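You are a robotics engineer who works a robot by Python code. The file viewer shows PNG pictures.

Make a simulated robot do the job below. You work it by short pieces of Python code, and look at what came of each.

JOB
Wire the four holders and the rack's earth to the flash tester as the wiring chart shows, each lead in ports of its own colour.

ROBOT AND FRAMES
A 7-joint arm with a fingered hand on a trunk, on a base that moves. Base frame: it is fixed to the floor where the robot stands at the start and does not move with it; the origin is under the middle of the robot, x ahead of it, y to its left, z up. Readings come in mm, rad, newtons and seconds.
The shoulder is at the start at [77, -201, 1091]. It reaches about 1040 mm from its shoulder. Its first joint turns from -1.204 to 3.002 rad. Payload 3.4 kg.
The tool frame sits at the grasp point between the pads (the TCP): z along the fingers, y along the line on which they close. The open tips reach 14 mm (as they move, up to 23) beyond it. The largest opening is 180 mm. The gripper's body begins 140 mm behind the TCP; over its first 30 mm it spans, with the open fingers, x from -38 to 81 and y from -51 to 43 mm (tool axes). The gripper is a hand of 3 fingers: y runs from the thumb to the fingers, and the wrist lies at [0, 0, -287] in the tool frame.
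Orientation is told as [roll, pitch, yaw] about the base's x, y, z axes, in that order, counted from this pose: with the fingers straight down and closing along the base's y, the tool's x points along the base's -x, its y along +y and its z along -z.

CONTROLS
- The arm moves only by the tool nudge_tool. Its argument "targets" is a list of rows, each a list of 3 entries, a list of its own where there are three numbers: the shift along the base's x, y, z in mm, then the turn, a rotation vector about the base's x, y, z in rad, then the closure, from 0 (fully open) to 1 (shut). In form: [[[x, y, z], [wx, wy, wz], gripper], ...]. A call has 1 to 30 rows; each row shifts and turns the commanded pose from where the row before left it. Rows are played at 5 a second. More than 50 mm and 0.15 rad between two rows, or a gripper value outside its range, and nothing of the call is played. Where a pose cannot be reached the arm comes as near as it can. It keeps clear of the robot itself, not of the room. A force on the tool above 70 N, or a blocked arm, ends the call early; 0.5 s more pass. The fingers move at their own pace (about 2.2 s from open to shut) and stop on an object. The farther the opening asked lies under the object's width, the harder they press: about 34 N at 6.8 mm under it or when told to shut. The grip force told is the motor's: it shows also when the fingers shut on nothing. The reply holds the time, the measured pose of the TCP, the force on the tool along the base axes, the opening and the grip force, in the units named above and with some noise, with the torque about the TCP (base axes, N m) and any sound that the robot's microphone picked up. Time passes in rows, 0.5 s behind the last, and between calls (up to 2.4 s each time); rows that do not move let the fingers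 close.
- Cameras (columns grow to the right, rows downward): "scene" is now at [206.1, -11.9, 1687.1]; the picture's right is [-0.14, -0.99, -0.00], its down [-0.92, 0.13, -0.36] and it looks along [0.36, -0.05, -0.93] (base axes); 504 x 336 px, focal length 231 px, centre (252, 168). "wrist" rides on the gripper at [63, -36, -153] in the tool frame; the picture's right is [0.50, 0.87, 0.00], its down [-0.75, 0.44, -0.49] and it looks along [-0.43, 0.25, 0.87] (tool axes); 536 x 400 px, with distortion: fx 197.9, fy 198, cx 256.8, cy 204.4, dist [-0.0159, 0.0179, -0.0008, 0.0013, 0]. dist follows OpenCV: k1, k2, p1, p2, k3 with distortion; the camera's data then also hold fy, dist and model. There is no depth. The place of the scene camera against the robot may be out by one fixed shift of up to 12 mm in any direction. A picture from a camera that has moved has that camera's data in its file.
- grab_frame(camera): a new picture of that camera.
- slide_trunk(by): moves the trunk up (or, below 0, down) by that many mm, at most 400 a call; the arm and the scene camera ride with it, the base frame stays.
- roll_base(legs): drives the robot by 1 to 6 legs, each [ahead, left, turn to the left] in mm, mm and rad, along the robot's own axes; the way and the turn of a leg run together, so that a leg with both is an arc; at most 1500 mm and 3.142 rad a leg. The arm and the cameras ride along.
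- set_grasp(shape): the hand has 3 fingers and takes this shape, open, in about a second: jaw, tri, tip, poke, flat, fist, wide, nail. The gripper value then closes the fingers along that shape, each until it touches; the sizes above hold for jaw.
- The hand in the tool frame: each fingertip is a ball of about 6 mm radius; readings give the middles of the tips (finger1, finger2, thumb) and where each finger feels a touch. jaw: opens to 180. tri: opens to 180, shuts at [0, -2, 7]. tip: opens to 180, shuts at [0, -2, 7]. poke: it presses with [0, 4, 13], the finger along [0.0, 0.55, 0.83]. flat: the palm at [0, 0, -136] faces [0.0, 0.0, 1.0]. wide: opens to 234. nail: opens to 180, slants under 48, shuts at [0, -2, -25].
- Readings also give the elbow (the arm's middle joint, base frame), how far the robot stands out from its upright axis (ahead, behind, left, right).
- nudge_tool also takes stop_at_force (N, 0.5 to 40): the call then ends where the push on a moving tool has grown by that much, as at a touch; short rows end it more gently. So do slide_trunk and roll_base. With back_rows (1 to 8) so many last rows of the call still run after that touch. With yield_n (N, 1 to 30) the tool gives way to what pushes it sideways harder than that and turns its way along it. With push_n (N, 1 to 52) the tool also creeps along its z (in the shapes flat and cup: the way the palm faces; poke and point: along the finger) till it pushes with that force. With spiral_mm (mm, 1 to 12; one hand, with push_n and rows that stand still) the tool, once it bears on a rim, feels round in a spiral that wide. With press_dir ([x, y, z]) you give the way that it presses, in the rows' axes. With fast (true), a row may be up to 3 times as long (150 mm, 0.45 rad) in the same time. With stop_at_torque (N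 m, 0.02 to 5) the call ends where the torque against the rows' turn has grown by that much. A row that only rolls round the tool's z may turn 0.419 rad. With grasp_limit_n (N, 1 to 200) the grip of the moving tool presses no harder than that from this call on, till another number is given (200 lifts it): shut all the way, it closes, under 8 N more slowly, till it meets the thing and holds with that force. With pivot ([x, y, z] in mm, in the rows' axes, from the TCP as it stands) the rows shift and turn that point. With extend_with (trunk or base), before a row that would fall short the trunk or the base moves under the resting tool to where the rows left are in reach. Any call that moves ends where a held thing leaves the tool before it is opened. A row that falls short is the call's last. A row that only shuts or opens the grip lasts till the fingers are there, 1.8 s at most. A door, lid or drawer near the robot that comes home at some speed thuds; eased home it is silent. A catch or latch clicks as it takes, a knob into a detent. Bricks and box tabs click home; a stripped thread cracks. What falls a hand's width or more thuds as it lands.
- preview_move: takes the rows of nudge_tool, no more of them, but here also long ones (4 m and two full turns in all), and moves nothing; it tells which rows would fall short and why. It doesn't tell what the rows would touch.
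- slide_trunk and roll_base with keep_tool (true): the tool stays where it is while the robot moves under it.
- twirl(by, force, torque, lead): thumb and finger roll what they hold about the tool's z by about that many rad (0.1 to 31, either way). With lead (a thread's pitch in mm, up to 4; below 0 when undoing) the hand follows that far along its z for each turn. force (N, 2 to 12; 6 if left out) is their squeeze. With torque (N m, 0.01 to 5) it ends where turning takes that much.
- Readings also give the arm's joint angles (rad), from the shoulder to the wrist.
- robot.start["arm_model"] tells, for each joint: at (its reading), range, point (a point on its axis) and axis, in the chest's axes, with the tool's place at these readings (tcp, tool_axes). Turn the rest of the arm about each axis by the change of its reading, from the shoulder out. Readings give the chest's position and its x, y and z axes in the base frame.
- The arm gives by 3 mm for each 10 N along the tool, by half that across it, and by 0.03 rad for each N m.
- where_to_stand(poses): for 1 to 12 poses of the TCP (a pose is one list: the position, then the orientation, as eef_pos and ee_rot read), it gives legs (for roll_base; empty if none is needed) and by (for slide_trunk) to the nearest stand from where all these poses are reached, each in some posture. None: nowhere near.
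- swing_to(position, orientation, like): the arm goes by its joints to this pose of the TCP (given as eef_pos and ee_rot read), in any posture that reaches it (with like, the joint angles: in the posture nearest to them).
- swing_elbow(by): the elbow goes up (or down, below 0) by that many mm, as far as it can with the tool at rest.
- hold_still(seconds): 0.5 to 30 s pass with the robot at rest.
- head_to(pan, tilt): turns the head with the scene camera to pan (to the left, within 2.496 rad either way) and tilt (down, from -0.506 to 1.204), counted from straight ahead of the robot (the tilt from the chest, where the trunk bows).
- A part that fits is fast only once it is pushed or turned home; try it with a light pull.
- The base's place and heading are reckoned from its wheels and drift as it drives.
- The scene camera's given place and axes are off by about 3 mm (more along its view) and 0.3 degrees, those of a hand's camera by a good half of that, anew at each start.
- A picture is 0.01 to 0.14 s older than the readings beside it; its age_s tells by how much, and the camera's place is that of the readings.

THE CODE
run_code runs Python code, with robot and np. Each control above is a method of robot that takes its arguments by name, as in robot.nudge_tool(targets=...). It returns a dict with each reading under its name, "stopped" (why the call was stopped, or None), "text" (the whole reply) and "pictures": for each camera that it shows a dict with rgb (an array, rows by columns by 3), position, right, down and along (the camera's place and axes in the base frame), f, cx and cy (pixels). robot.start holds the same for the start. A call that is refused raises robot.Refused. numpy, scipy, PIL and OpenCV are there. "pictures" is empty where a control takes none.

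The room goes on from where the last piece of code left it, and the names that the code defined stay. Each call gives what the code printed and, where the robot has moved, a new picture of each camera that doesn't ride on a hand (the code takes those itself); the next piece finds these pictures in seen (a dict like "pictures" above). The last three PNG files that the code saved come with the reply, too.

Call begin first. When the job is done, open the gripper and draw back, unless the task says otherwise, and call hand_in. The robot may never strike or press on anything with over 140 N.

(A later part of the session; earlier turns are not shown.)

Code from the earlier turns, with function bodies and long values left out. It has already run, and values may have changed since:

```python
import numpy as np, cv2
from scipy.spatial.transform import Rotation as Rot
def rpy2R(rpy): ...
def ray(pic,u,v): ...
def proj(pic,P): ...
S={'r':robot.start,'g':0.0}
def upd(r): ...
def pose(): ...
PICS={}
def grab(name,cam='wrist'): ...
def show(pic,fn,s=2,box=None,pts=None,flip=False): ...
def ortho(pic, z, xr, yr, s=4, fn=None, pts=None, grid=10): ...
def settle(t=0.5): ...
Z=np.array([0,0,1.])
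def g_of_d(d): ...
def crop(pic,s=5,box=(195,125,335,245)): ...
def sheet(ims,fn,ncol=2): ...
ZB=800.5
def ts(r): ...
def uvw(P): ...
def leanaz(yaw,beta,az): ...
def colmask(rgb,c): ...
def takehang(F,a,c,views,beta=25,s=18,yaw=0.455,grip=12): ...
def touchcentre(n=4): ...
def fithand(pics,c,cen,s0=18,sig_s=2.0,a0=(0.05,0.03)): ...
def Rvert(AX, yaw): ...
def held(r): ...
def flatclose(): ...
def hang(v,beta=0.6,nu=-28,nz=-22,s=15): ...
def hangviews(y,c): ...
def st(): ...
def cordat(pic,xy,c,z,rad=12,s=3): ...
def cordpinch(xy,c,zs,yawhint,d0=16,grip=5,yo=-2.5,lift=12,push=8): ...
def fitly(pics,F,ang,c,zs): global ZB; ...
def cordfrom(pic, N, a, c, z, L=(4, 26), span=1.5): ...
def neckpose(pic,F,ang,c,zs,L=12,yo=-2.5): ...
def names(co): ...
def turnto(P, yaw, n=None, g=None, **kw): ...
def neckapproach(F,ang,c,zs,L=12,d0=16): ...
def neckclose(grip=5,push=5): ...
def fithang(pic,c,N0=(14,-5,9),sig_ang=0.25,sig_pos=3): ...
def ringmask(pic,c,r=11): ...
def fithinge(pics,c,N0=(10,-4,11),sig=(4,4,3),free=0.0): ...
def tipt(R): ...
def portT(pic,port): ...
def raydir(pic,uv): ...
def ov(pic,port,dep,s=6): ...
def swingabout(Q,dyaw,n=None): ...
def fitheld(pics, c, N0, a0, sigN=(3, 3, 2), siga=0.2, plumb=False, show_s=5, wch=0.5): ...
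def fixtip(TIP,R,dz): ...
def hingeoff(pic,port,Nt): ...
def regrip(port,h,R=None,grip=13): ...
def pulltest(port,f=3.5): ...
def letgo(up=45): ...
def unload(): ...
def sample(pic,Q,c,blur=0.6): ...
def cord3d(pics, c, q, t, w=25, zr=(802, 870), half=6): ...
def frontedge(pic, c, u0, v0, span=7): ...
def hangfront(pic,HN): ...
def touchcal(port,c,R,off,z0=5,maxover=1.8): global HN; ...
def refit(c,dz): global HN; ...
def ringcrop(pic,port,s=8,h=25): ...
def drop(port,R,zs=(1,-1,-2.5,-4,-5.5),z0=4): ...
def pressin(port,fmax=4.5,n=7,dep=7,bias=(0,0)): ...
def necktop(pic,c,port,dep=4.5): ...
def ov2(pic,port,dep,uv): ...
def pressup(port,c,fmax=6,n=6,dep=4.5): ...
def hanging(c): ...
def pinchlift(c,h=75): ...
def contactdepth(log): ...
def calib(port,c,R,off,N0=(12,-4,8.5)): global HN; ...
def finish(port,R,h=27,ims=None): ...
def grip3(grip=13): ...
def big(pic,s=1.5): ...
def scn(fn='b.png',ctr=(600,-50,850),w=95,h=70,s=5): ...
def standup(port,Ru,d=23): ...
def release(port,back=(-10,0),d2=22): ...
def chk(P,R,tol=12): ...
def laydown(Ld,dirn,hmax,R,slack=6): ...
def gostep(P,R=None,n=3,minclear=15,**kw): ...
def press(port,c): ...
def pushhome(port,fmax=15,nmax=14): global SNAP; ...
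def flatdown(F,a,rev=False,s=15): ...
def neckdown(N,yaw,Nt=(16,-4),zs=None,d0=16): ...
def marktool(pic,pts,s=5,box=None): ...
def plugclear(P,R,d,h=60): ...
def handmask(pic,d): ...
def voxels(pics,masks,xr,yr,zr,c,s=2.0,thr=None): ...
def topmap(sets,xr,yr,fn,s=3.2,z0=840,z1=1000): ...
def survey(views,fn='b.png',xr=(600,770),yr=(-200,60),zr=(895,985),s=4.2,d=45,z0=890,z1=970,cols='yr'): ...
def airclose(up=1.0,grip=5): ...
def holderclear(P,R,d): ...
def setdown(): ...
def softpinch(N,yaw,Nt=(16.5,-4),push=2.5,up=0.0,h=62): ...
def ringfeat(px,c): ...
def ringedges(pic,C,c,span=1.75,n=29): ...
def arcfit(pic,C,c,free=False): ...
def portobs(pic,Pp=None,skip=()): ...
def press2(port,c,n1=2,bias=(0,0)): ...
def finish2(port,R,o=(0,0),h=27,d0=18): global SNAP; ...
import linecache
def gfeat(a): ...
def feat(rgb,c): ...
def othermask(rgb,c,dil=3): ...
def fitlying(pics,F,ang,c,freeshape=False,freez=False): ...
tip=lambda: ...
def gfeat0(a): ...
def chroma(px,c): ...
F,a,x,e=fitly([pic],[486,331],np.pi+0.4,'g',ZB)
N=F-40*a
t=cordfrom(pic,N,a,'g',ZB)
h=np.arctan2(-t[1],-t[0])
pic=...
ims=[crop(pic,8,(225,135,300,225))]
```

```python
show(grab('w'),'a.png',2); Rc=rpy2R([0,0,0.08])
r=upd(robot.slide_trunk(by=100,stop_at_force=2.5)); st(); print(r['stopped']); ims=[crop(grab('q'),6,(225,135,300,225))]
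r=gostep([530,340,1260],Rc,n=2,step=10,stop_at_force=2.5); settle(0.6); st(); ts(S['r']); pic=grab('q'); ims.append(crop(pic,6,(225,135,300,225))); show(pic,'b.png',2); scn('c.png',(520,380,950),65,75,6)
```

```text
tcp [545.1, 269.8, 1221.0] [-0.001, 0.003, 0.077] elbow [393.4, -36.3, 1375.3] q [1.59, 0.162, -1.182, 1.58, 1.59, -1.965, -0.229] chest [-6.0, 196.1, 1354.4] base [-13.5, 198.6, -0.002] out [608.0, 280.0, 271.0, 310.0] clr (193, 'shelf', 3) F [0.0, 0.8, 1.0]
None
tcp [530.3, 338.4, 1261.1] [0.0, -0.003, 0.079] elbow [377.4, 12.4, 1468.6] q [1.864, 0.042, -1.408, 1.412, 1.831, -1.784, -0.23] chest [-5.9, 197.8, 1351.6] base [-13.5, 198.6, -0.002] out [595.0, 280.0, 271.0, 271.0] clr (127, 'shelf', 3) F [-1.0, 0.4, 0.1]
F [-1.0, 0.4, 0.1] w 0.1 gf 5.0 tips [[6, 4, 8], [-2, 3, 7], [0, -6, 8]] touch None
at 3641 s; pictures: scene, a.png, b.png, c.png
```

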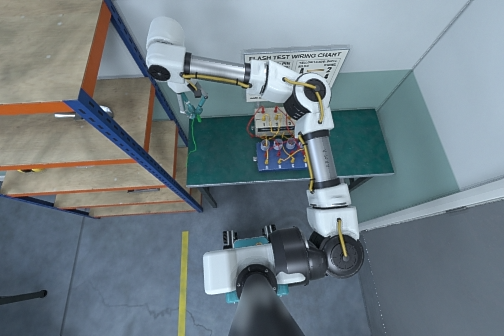

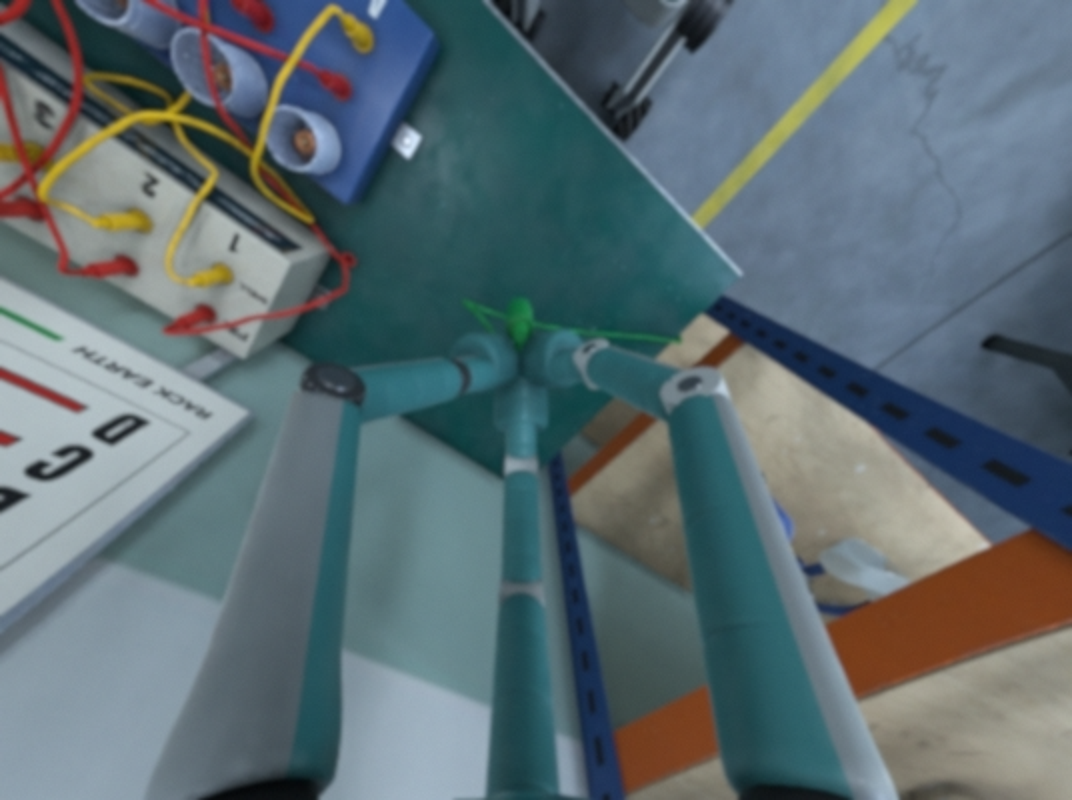

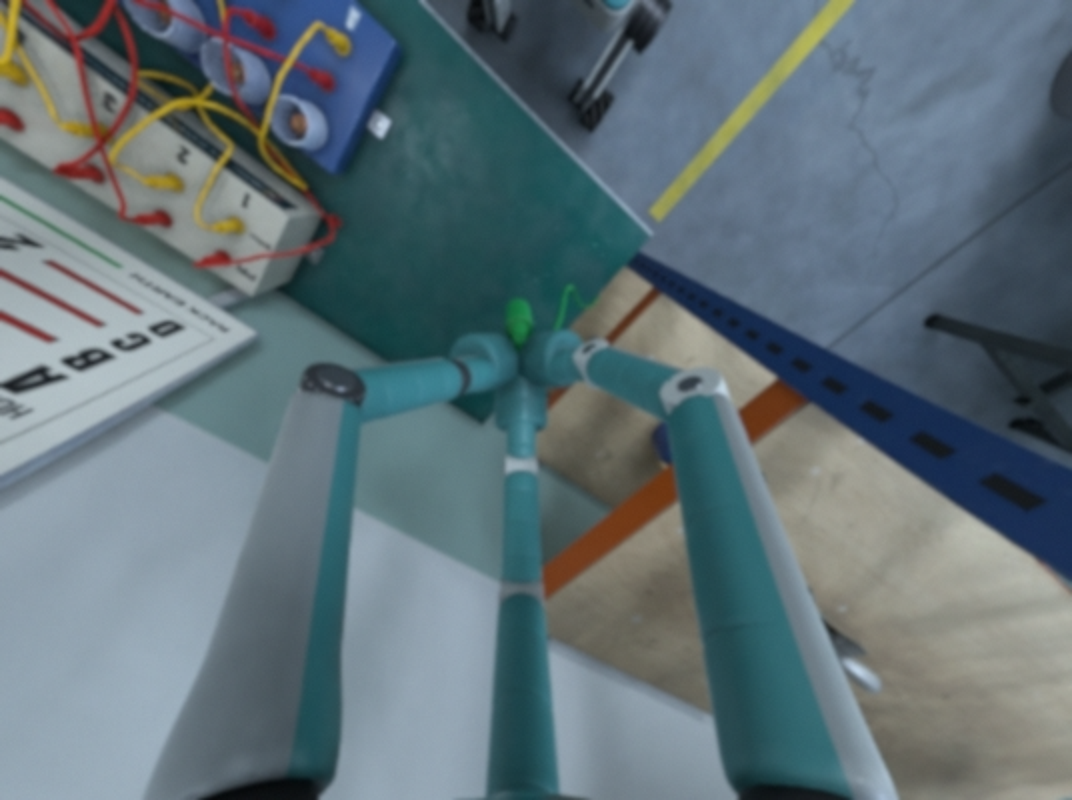

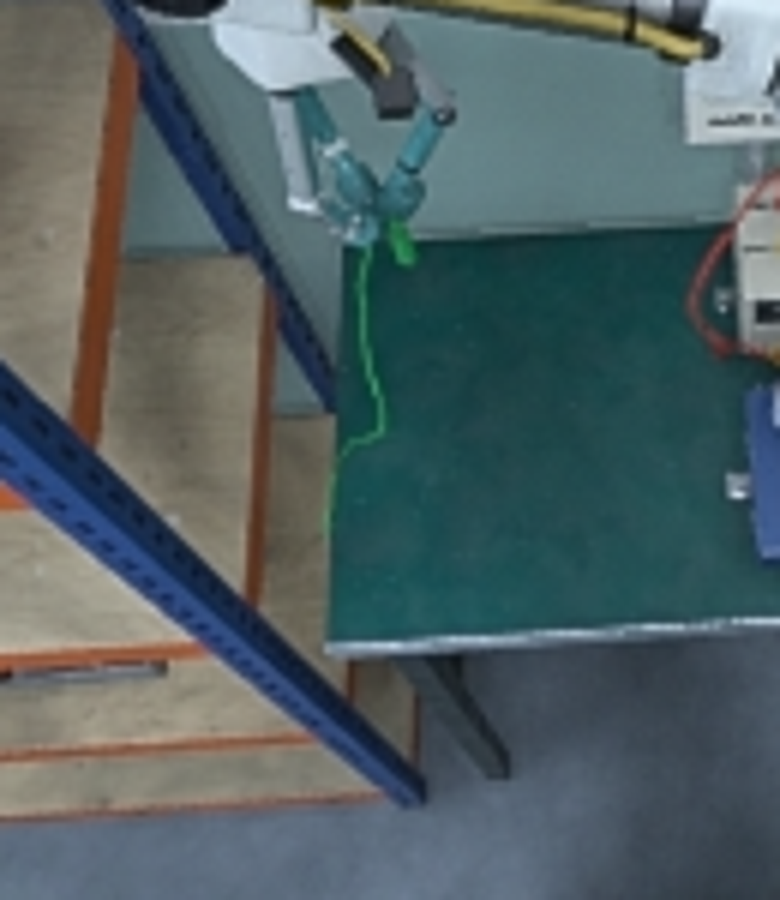

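```python
r=gostep([515,395,1280],Rc,n=2,step=10,stop_at_force=2.5,minclear=30); st()
r=upd(robot.slide_trunk(by=75,stop_at_force=2)); st(); print(r['stopped']); settle(0.6); scn('a.png',(520,400,1000),55,85,6)
if not r['stopped']:
    r=gostep([512,392,1410],Rc,n=1,step=5,stop_at_force=2,minclear=30); settle(1); st(); ts(S['r']); pic=grab('q'); show(pic,'b.png',2); scn('c.png',(520,400,1000),55,85,6)
```

```text
tcp [514.5, 394.6, 1279.7] [0.0, -0.001, 0.079] elbow [364.3, 63.3, 1477.3] q [1.892, -0.101, -1.379, 1.278, 1.831, -1.806, -0.213] chest [-6.3, 198.5, 1352.8] base [-13.5, 198.6, -0.002] out [579.0, 281.0, 271.0, 271.0] clr (72, 'shelf', 3) F [0.5, -0.3, -0.6]
tcp [514.6, 394.4, 1355.2] [0.0, -0.001, 0.079] elbow [380.2, 85.8, 1492.1] q [1.7, -0.155, -1.131, 1.288, 1.576, -2.009, -0.182] chest [-5.9, 199.5, 1429.6] base [-13.5, 198.6, -0.002] out [578.0, 281.0, 271.0, 271.0] clr (71, 'shelf', 3) F [0.6, 0.2, -1.0]
None
tcp [511.6, 392.6, 1409.7] [0.0, -0.001, 0.079] elbow [343.3, 78.9, 1600.2] q [2.026, -0.126, -1.419, 1.166, 1.957, -1.819, -0.278] chest [-7.4, 198.3, 1427.8] base [-13.5, 198.6, -0.002] out [575.0, 281.0, 271.0, 271.0] clr (74, 'shelf', 3) F [0.0, 0.1, -0.6]
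F [0.0, 0.1, -0.6] w 0.1 gf 5.0 tips [[6, 4, 8], [-2, 3, 7], [1, -6, 7]] touch None
at 3655 s; pictures: scene, a.png, b.png, c.png
```

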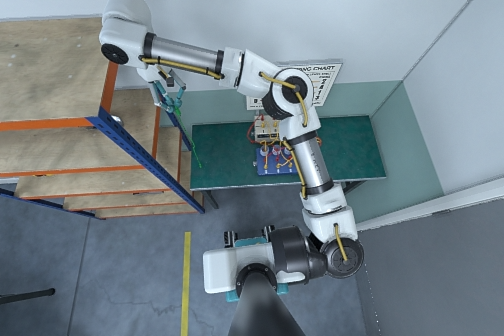

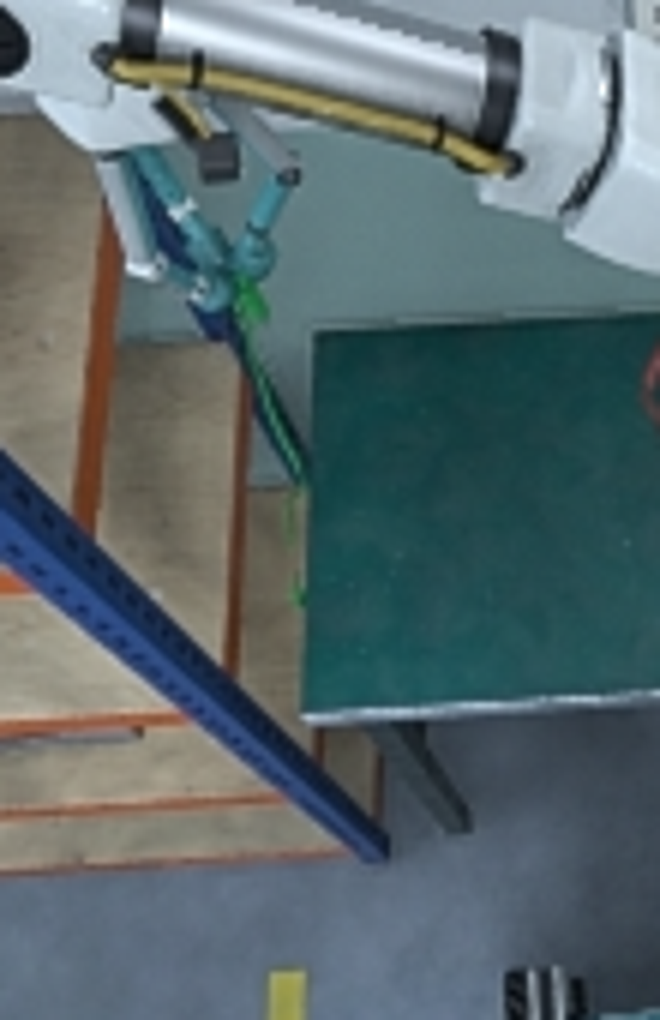

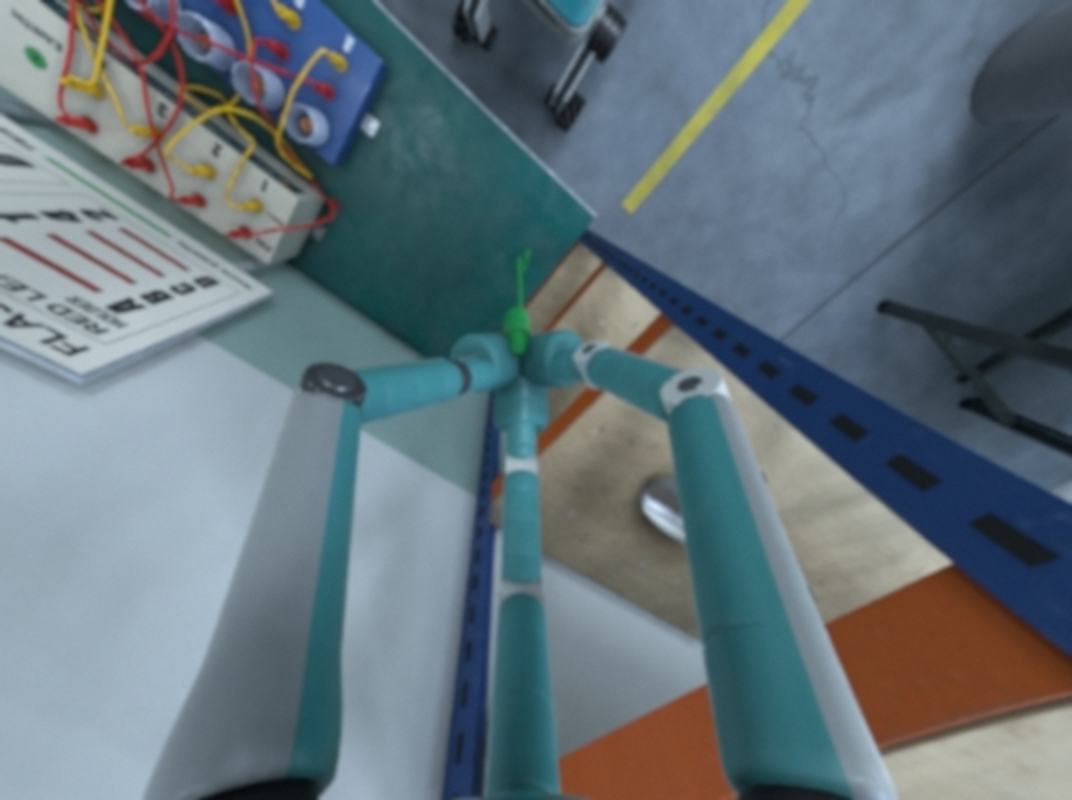

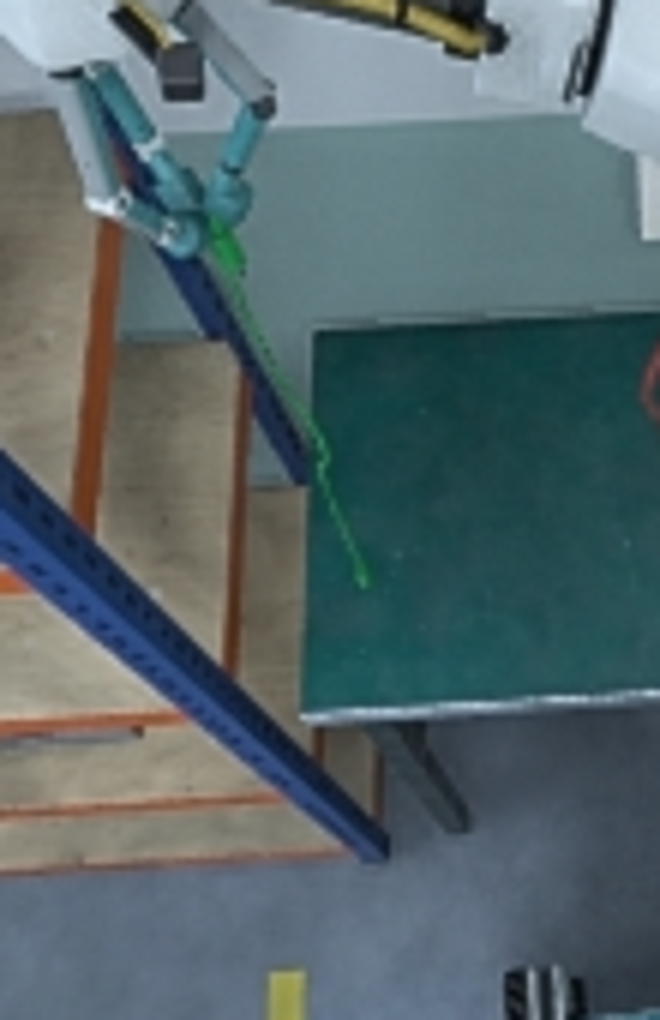

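```python
ims=[crop(pic,8,(225,135,300,225))]
r=gostep([530,300,1405],Rc,n=1,step=8); ts(r); ims.append(crop(grab('q'),8,(225,135,300,225))); r=settle(2); ts(r); ims.append(crop(grab('q'),8,(225,135,300,225)))
sheet(ims,'a.png',3); P=pose()[0]; scn('b.png',P-Z*20,25,25,16); scn('c.png',(520,300,1000),55,85,6); st()
```

```text
F [0.0, -1.0, 0.1] w 0.1 gf 5.5 tips [[6, 4, 8], [-2, 3, 7], [1, -6, 7]] touch None 
F [0.0, 1.1, -0.5] w 0.1 gf 4.6 tips [[6, 4, 8], [-2, 3, 7], [1, -6, 7]] touch None 
tcp [530.2, 300.4, 1405.5] [-0.007, 0.003, 0.079] elbow [348.8, -9.0, 1607.9] q [2.039, 0.096, -1.485, 1.365, 2.004, -1.789, -0.318] chest [-6.8, 197.2, 1430.1] base [-13.5, 198.6, -0.002] out [594.0, 280.0, 271.0, 277.0] clr (163, 'shelf', 3) F [0.0, 1.1, -0.5]
at 3663 s; pictures: scene, a.png, b.png, c.png
```

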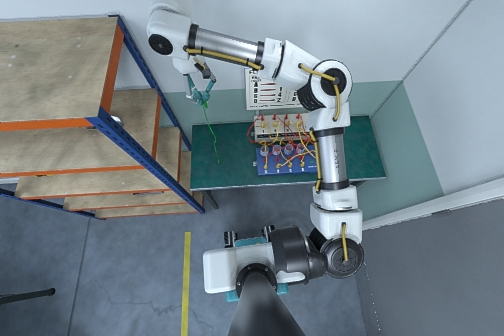

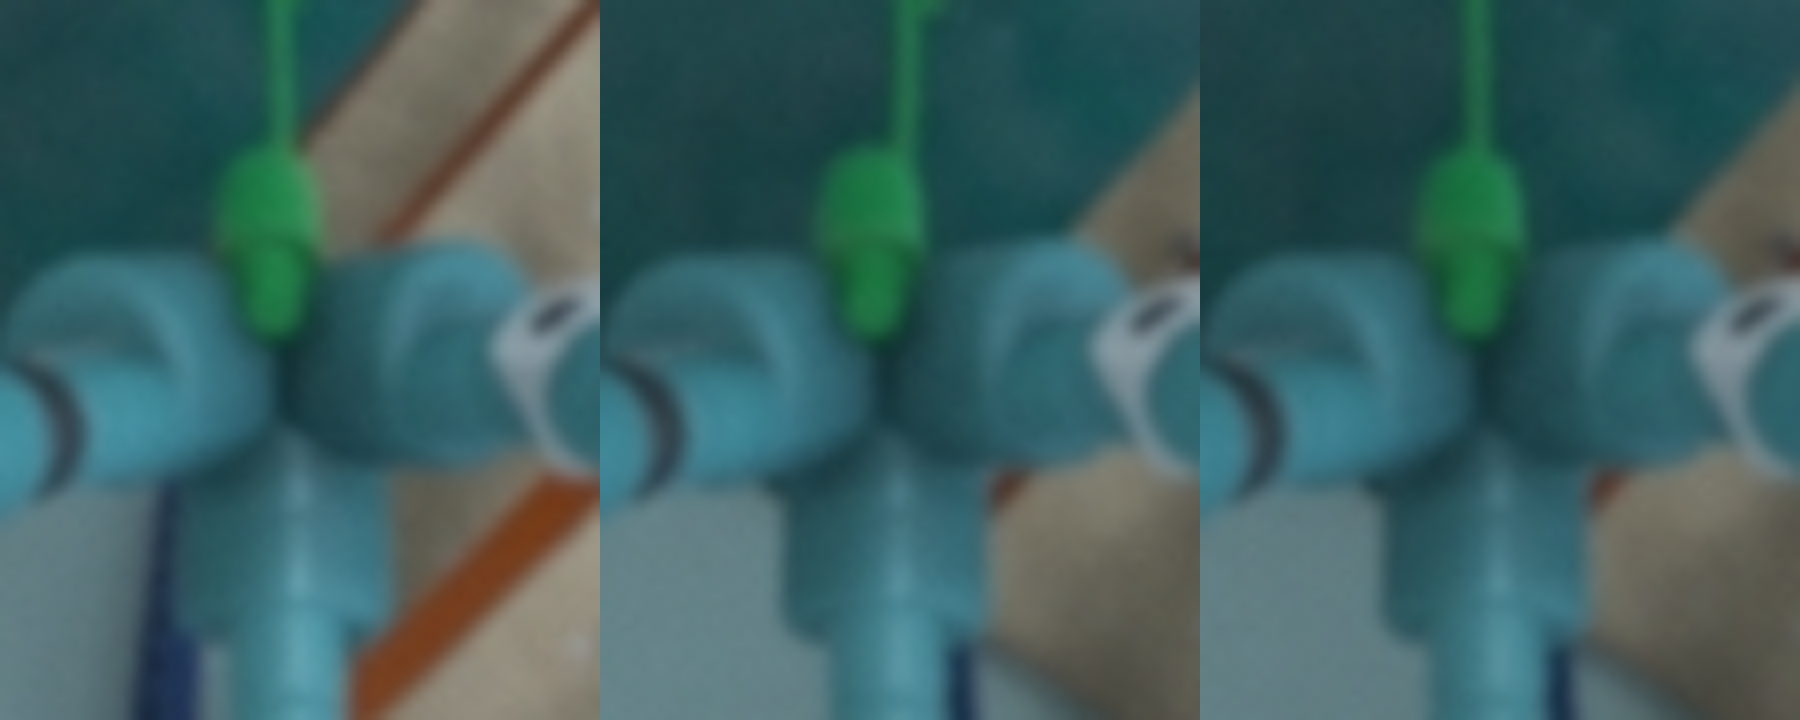

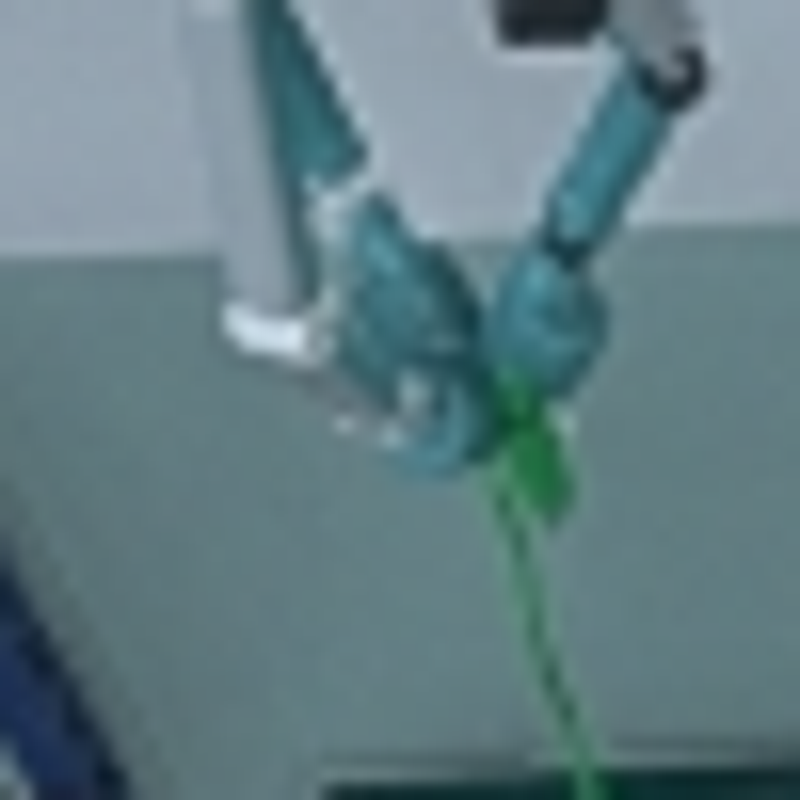

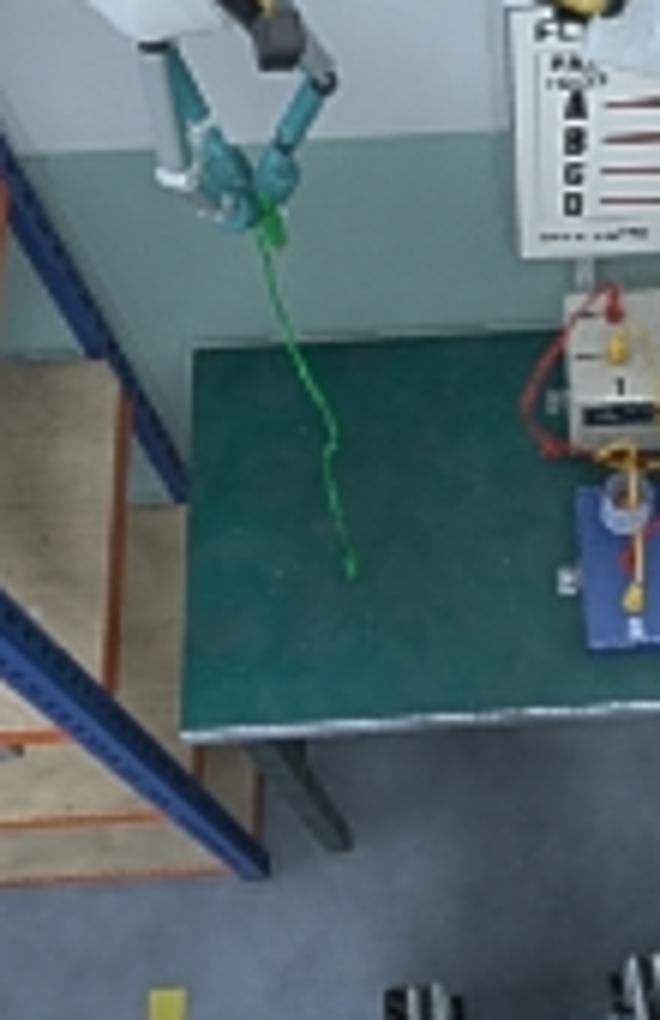

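```python
path=[([495,230,1525],leanaz(0.05,0.1,np.pi)),([485,0,1525],leanaz(0.0,0.15,2.9)),([480,-200,1525],leanaz(-0.1,0.25,2.6)),([480,-340,1520],leanaz(-0.15,0.33,2.45)),([510,-420,1440],leanaz(-0.2,0.35,2.35)),([520,-460,1400],leanaz(-0.2,0.35,2.3))]
P0_,R0_=pose(); rows=[]
for P_,R_ in path:
    rows.append([(np.array(P_)-P0_).tolist(),Rot.from_matrix(R_@R0_.T).as_rotvec().tolist(),1.0]); P0_,R0_=np.array(P_,float),R_
print(robot.preview_move(targets=rows)['text'])
```

```text
every row is in reach
fingertips at the last pose, as now bent (base frame): [[517.0, -460.0, 1389.0], [524.0, -461.0, 1392.0], [520.0, -468.0, 1392.0]]
at 3663 s; pictures: scene
```

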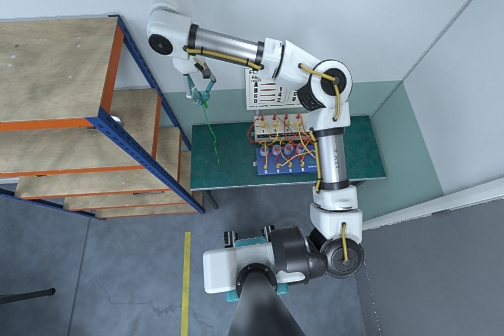

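```python
r=gostep(*path[0],n=2,step=9,astep=0.04); settle(2); st(); ts(S['r']); pw=grab('q'); show(pw,'a.png',2); scn('b.png',(500,230,1100),60,85,6); ps=PICS['sc']
for z_ in (900,940,980): print(z_,proj(pw,np.array([*pose()[0][:2],z_]))[0]*2,proj(ps,np.array([*pose()[0][:2],z_]))[0])
print(proj(ps,np.array([500,230,1100.])))
```

```text
tcp [493.7, 230.6, 1527.0] [-0.007, -0.102, 0.047] elbow [288.6, -63.7, 1689.6] q [2.316, 0.241, -1.531, 1.438, 2.176, -1.829, -0.333] chest [-8.1, 197.5, 1429.7] base [-13.5, 198.6, -0.002] out [552.0, 280.0, 271.0, 334.0] clr (235, 'shelf', 3) F [-0.3, 0.2, -1.1]
F [-0.3, 0.2, -1.1] w 0.1 gf 4.6 tips [[6, 4, 8], [-2, 3, 7], [1, -6, 7]] touch None 
900 [534.972 197.174] [231.697 163.513]
940 [534.622 200.135] [231.039 160.555]
980 [534.233 203.412] [230.339 157.404]
[[227.924 145.306]]
at 3670 s; pictures: scene, a.png, b.png
```

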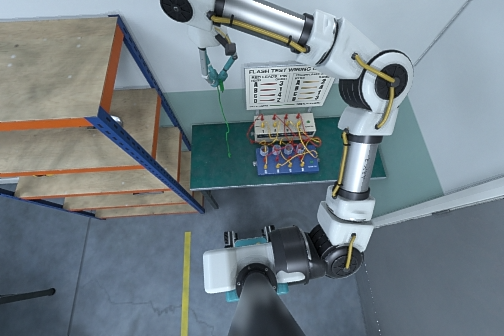

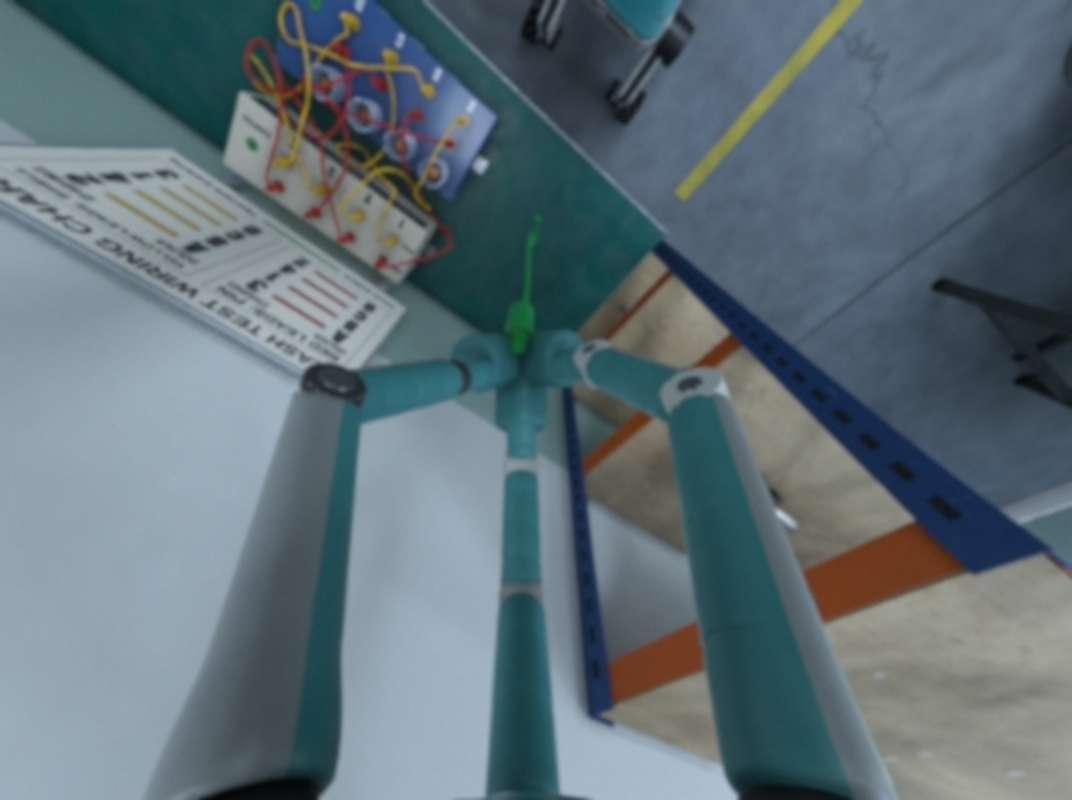

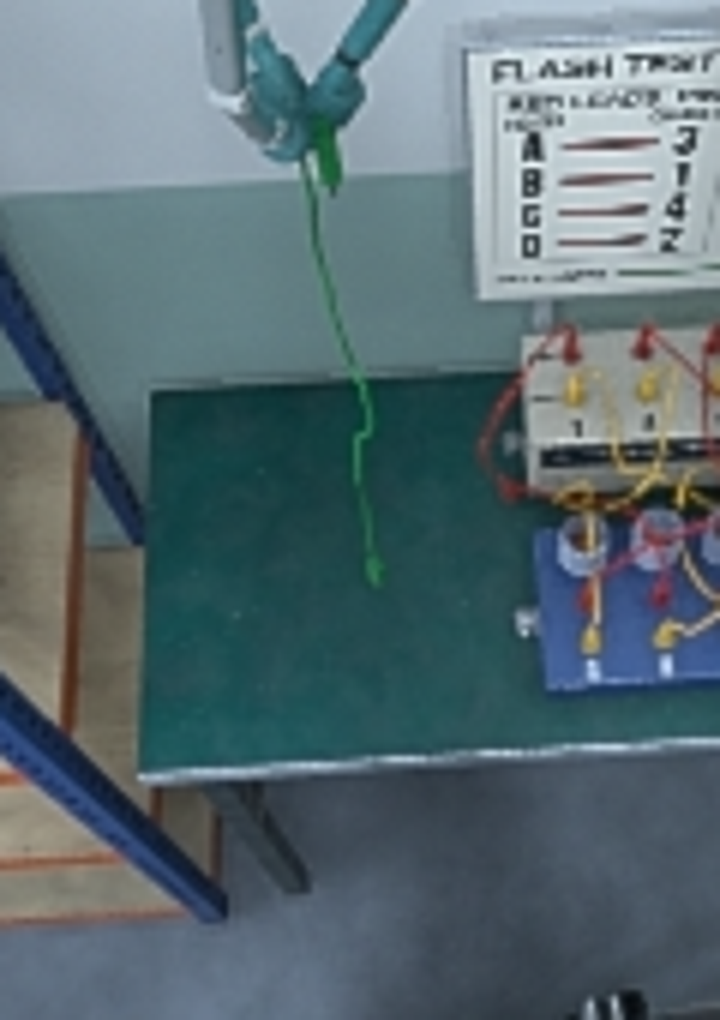

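```python
o1,d1=ray(pw,537/2-.25,216/2-.25); o2,d2=ray(ps,167+375/6-.5,60+585/6-.5)
k=np.linalg.lstsq(np.stack([d1,-d2],1),o2-o1,rcond=None)[0]; Q=o1+d1*k[0]; print(Q,o2+d2*k[1]); 
ims=[]
for P_,R_ in path[1:4]:
    r=gostep(P_,R_,n=2,step=10,astep=0.04,minclear=30); st(); ims.append(crop(grab('q'),4,(200,60,330,220)))
settle(1.5); sheet(ims,'a.png',3); pw=grab('q'); show(pw,'c.png',2); scn('b.png',(500,-300,1100),70,85,6)
```

```text
[509.18  245.211 954.661] [508.632 238.134 954.075]
tcp [484.7, 1.0, 1524.2] [-0.042, -0.144, -0.003] elbow [209.3, -227.8, 1669.5] q [2.456, 0.707, -1.714, 1.726, 2.157, -1.859, -0.522] chest [-8.7, 194.5, 1428.7] base [-13.5, 198.6, -0.002] out [543.0, 280.0, 270.0, 509.0] clr (285, 'wall', 4) F [-0.1, -0.2, -0.7]
tcp [480.6, -199.2, 1525.1] [-0.112, -0.229, -0.085] elbow [138.3, -309.1, 1618.7] q [2.578, 1.005, -1.881, 1.749, 1.936, -1.946, -0.778] chest [-8.4, 193.2, 1428.1] base [-13.5, 198.6, -0.002] out [536.0, 280.0, 270.0, 597.0] clr (233, 'sidewall', 0) F [-0.9, 0.3, -0.7]
tcp [479.7, -343.3, 1520.4] [-0.18, -0.28, -0.127] elbow [112.8, -337.9, 1582.1] q [2.597, 1.141, -1.946, 1.635, 1.691, -1.976, -1.038] chest [-9.0, 190.8, 1428.2] base [-13.5, 198.6, -0.002] out [535.0, 280.0, 270.0, 623.0] clr (200, 'sidewall', 0) F [0.8, -0.8, -0.3]
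at 3689 s; pictures: scene, a.png, c.png, b.png
```

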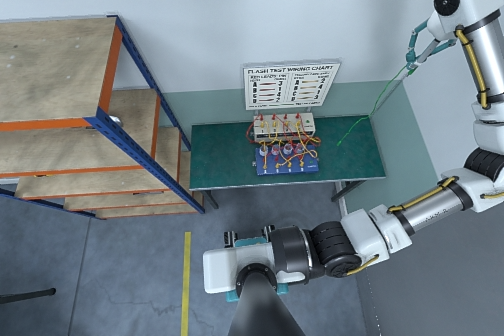

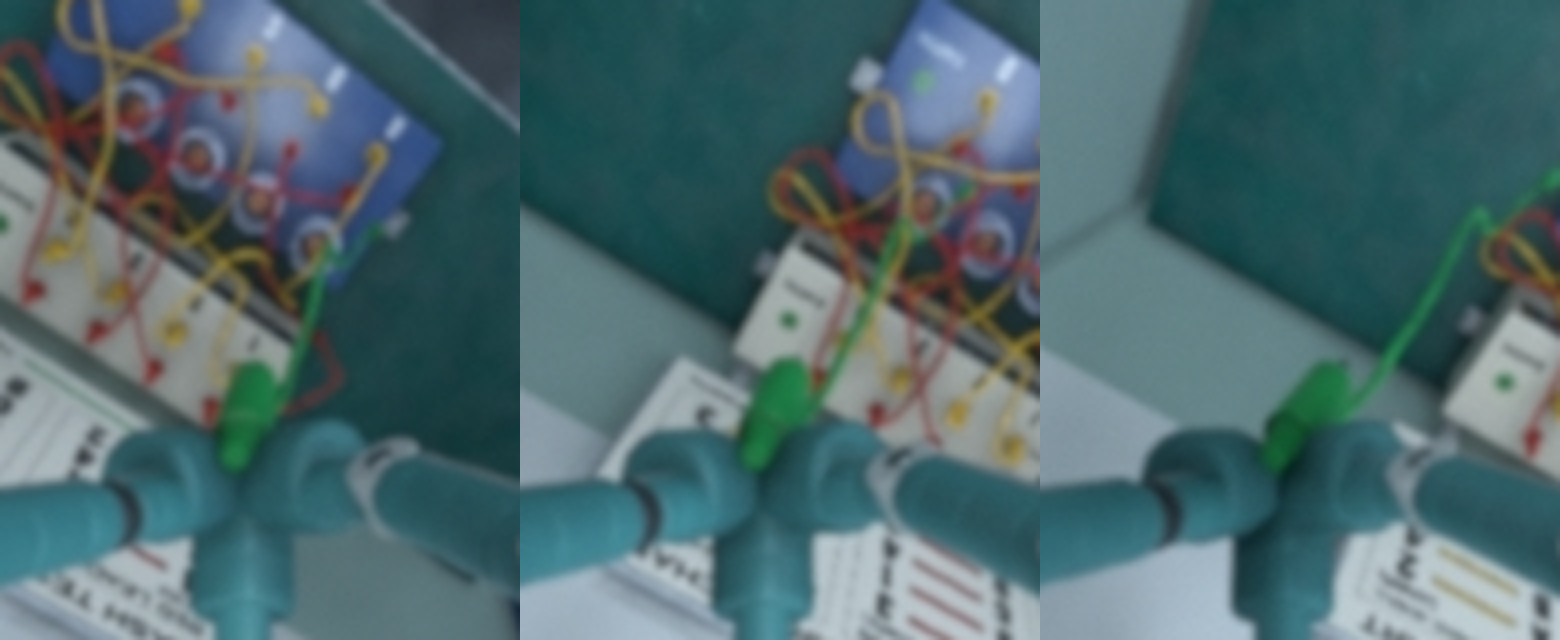

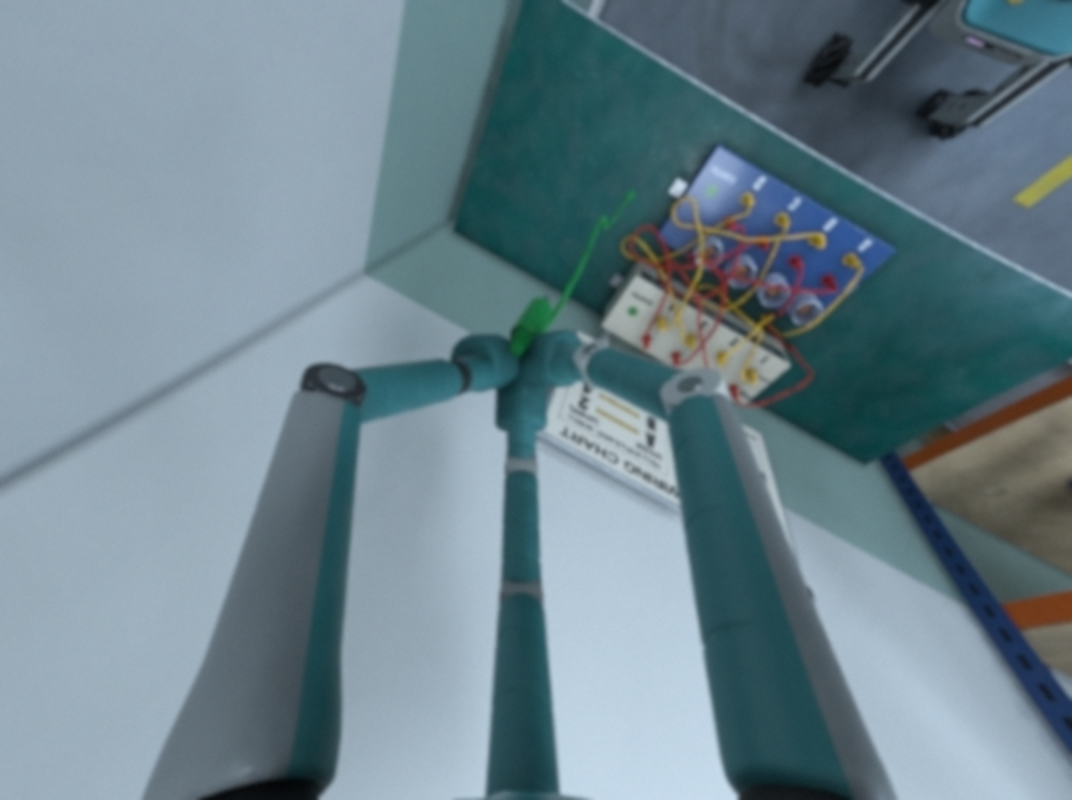

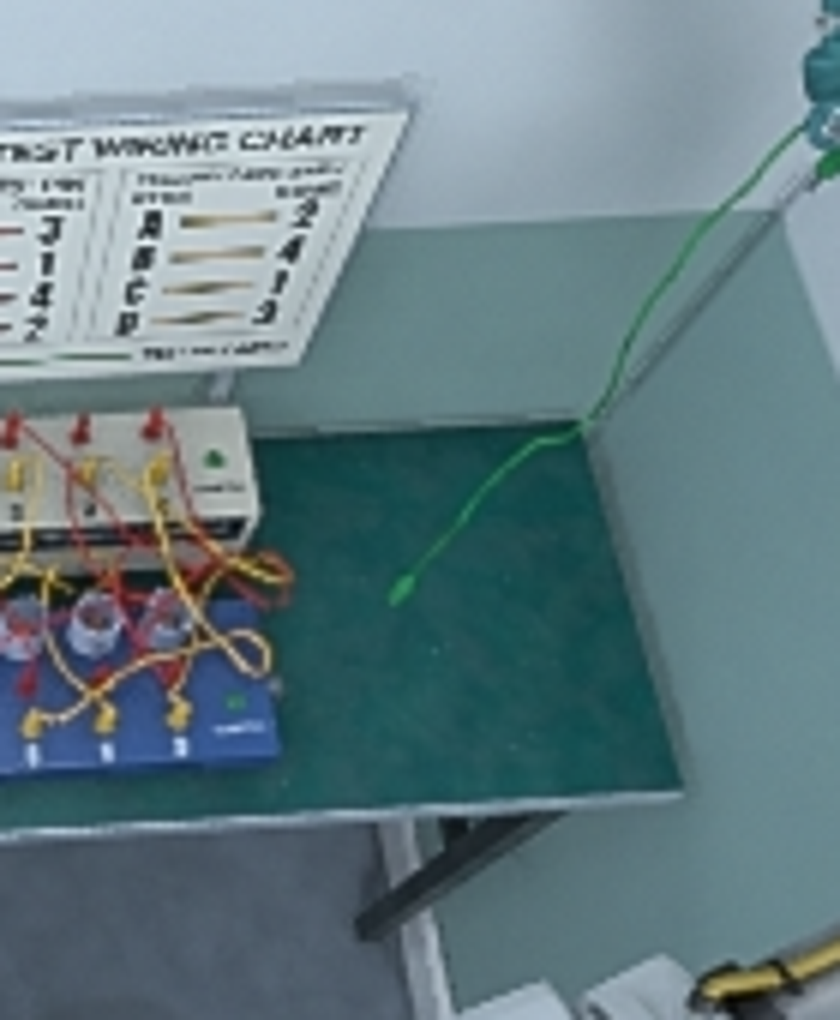

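```python
R=leanaz(-0.2,0.35,2.3); Ld=585
r=gostep([480,-430,1460],R,n=2,step=9,astep=0.04,minclear=30); r=gostep([485,-485,1402],R,n=2,step=8,minclear=30); st(); settle(2.5)
r=laydown(Ld,[0.42,0.9],190,R); st(); settle(0.5); scn('a.png',(540,-380,950),70,70,6)
r=gostep([570,-310,1220],leanaz(-0.15,0.3,2.6),n=2,step=12,astep=0.05,minclear=30); st(); settle(0.5); scn('b.png',(540,-380,900),70,60,7); show(grab('q'),'c.png',2)
```

```text
tcp [485.1, -483.3, 1403.6] [-0.215, -0.279, -0.174] elbow [93.3, -366.1, 1511.5] q [2.475, 1.337, -2.039, 1.555, 1.445, -1.796, -1.264] chest [-9.2, 190.0, 1426.5] base [-13.5, 198.6, -0.002] out [542.0, 280.0, 270.0, 726.0] clr (140, 'sidewall', 4) F [0.2, -0.6, 0.0]
tcp [565.0, -310.3, 1321.9] [-0.206, -0.278, -0.169] elbow [149.8, -343.7, 1535.4] q [2.302, 1.162, -2.107, 1.808, 1.524, -1.59, -0.813] chest [-7.5, 192.2, 1429.1] base [-13.5, 198.6, -0.002] out [621.0, 280.0, 270.0, 631.0] clr (196, 'wall', 4) F [0.0, 0.0, -0.5]
tcp [569.3, -307.6, 1220.6] [-0.12, -0.272, -0.137] elbow [141.5, -356.2, 1500.1] q [2.173, 1.239, -2.159, 1.847, 1.471, -1.379, -0.84] chest [-8.2, 191.8, 1426.4] base [-13.4, 198.6, -0.002] out [624.0, 280.0, 270.0, 643.0] clr (186, 'sidewall', 1) F [0.2, -1.2, -1.1]
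at 3712 s; pictures: scene, a.png, b.png, c.png
```

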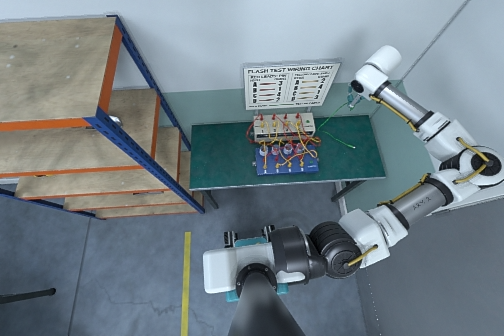

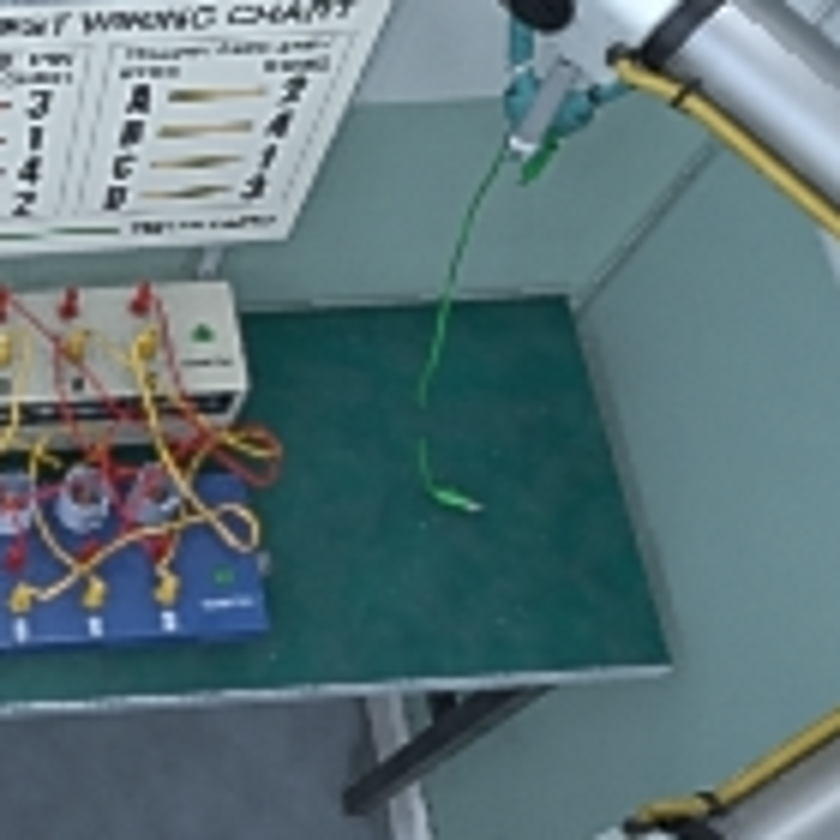

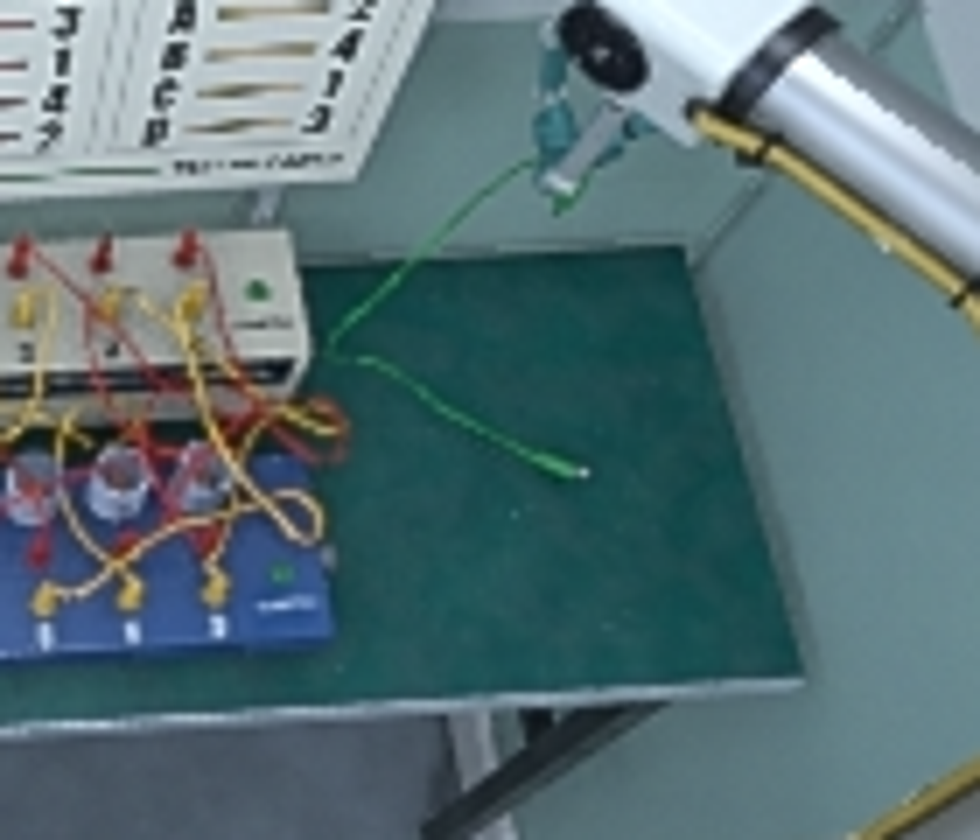

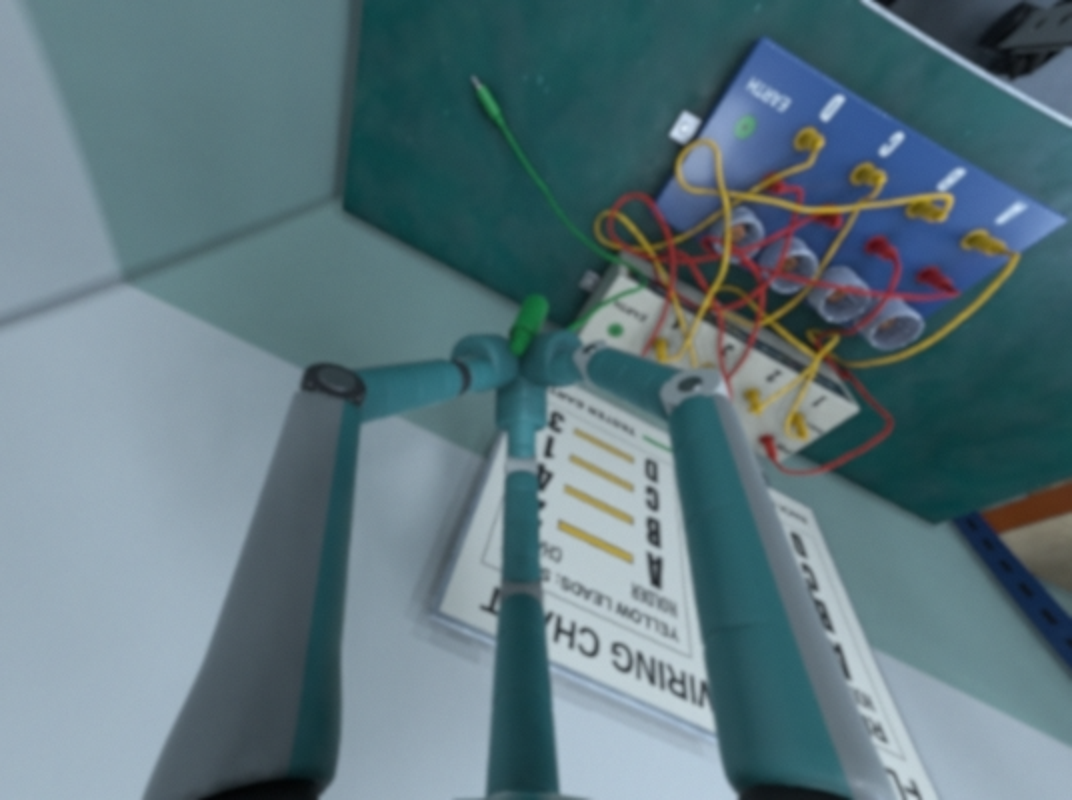

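```python
r=gostep([510,-400,1130],leanaz(-0.15,0.25,2.7),n=2,step=12,astep=0.05,minclear=30); st()
r=upd(robot.slide_trunk(by=-190,keep_tool=True)); st(); print(r['stopped'])
r=gostep([470,-380,1000],leanaz(-0.1,0.2,np.pi),n=2,step=12,astep=0.05,minclear=30); st(); settle(0.5); scn('b.png',(540,-330,850),70,60,7); show(grab('q'),'c.png',2)
```

```text
tcp [511.0, -398.6, 1129.4] [-0.074, -0.239, -0.144] elbow [76.1, -382.3, 1447.0] q [2.063, 1.454, -2.176, 1.805, 1.408, -1.271, -1.051] chest [-9.4, 190.2, 1427.2] base [-13.4, 198.6, -0.002] out [566.0, 280.0, 270.0, 657.0] clr (156, 'sidewall', 0) F [0.2, -0.3, 0.2]
tcp [511.2, -399.5, 1132.2] [-0.074, -0.239, -0.144] elbow [97.5, -378.7, 1294.1] q [2.328, 1.403, -1.957, 1.735, 1.555, -1.689, -1.124] chest [2.5, 191.4, 1239.7] base [-13.5, 198.6, -0.002] out [567.0, 280.0, 270.0, 654.0] clr (163, 'sidewall', 0) F [0.5, -0.7, -0.3]
None
tcp [470.1, -380.0, 1002.6] [0.021, -0.198, -0.102] elbow [46.7, -386.3, 1243.2] q [2.149, 1.583, -1.986, 1.895, 1.538, -1.501, -1.162] chest [1.9, 191.6, 1240.6] base [-13.5, 198.6, -0.002] out [527.0, 280.0, 270.0, 659.0] clr (150, 'sidewall', 1) F [0.3, 0.1, -0.2]
at 3726 s; pictures: scene, b.png, c.png
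```

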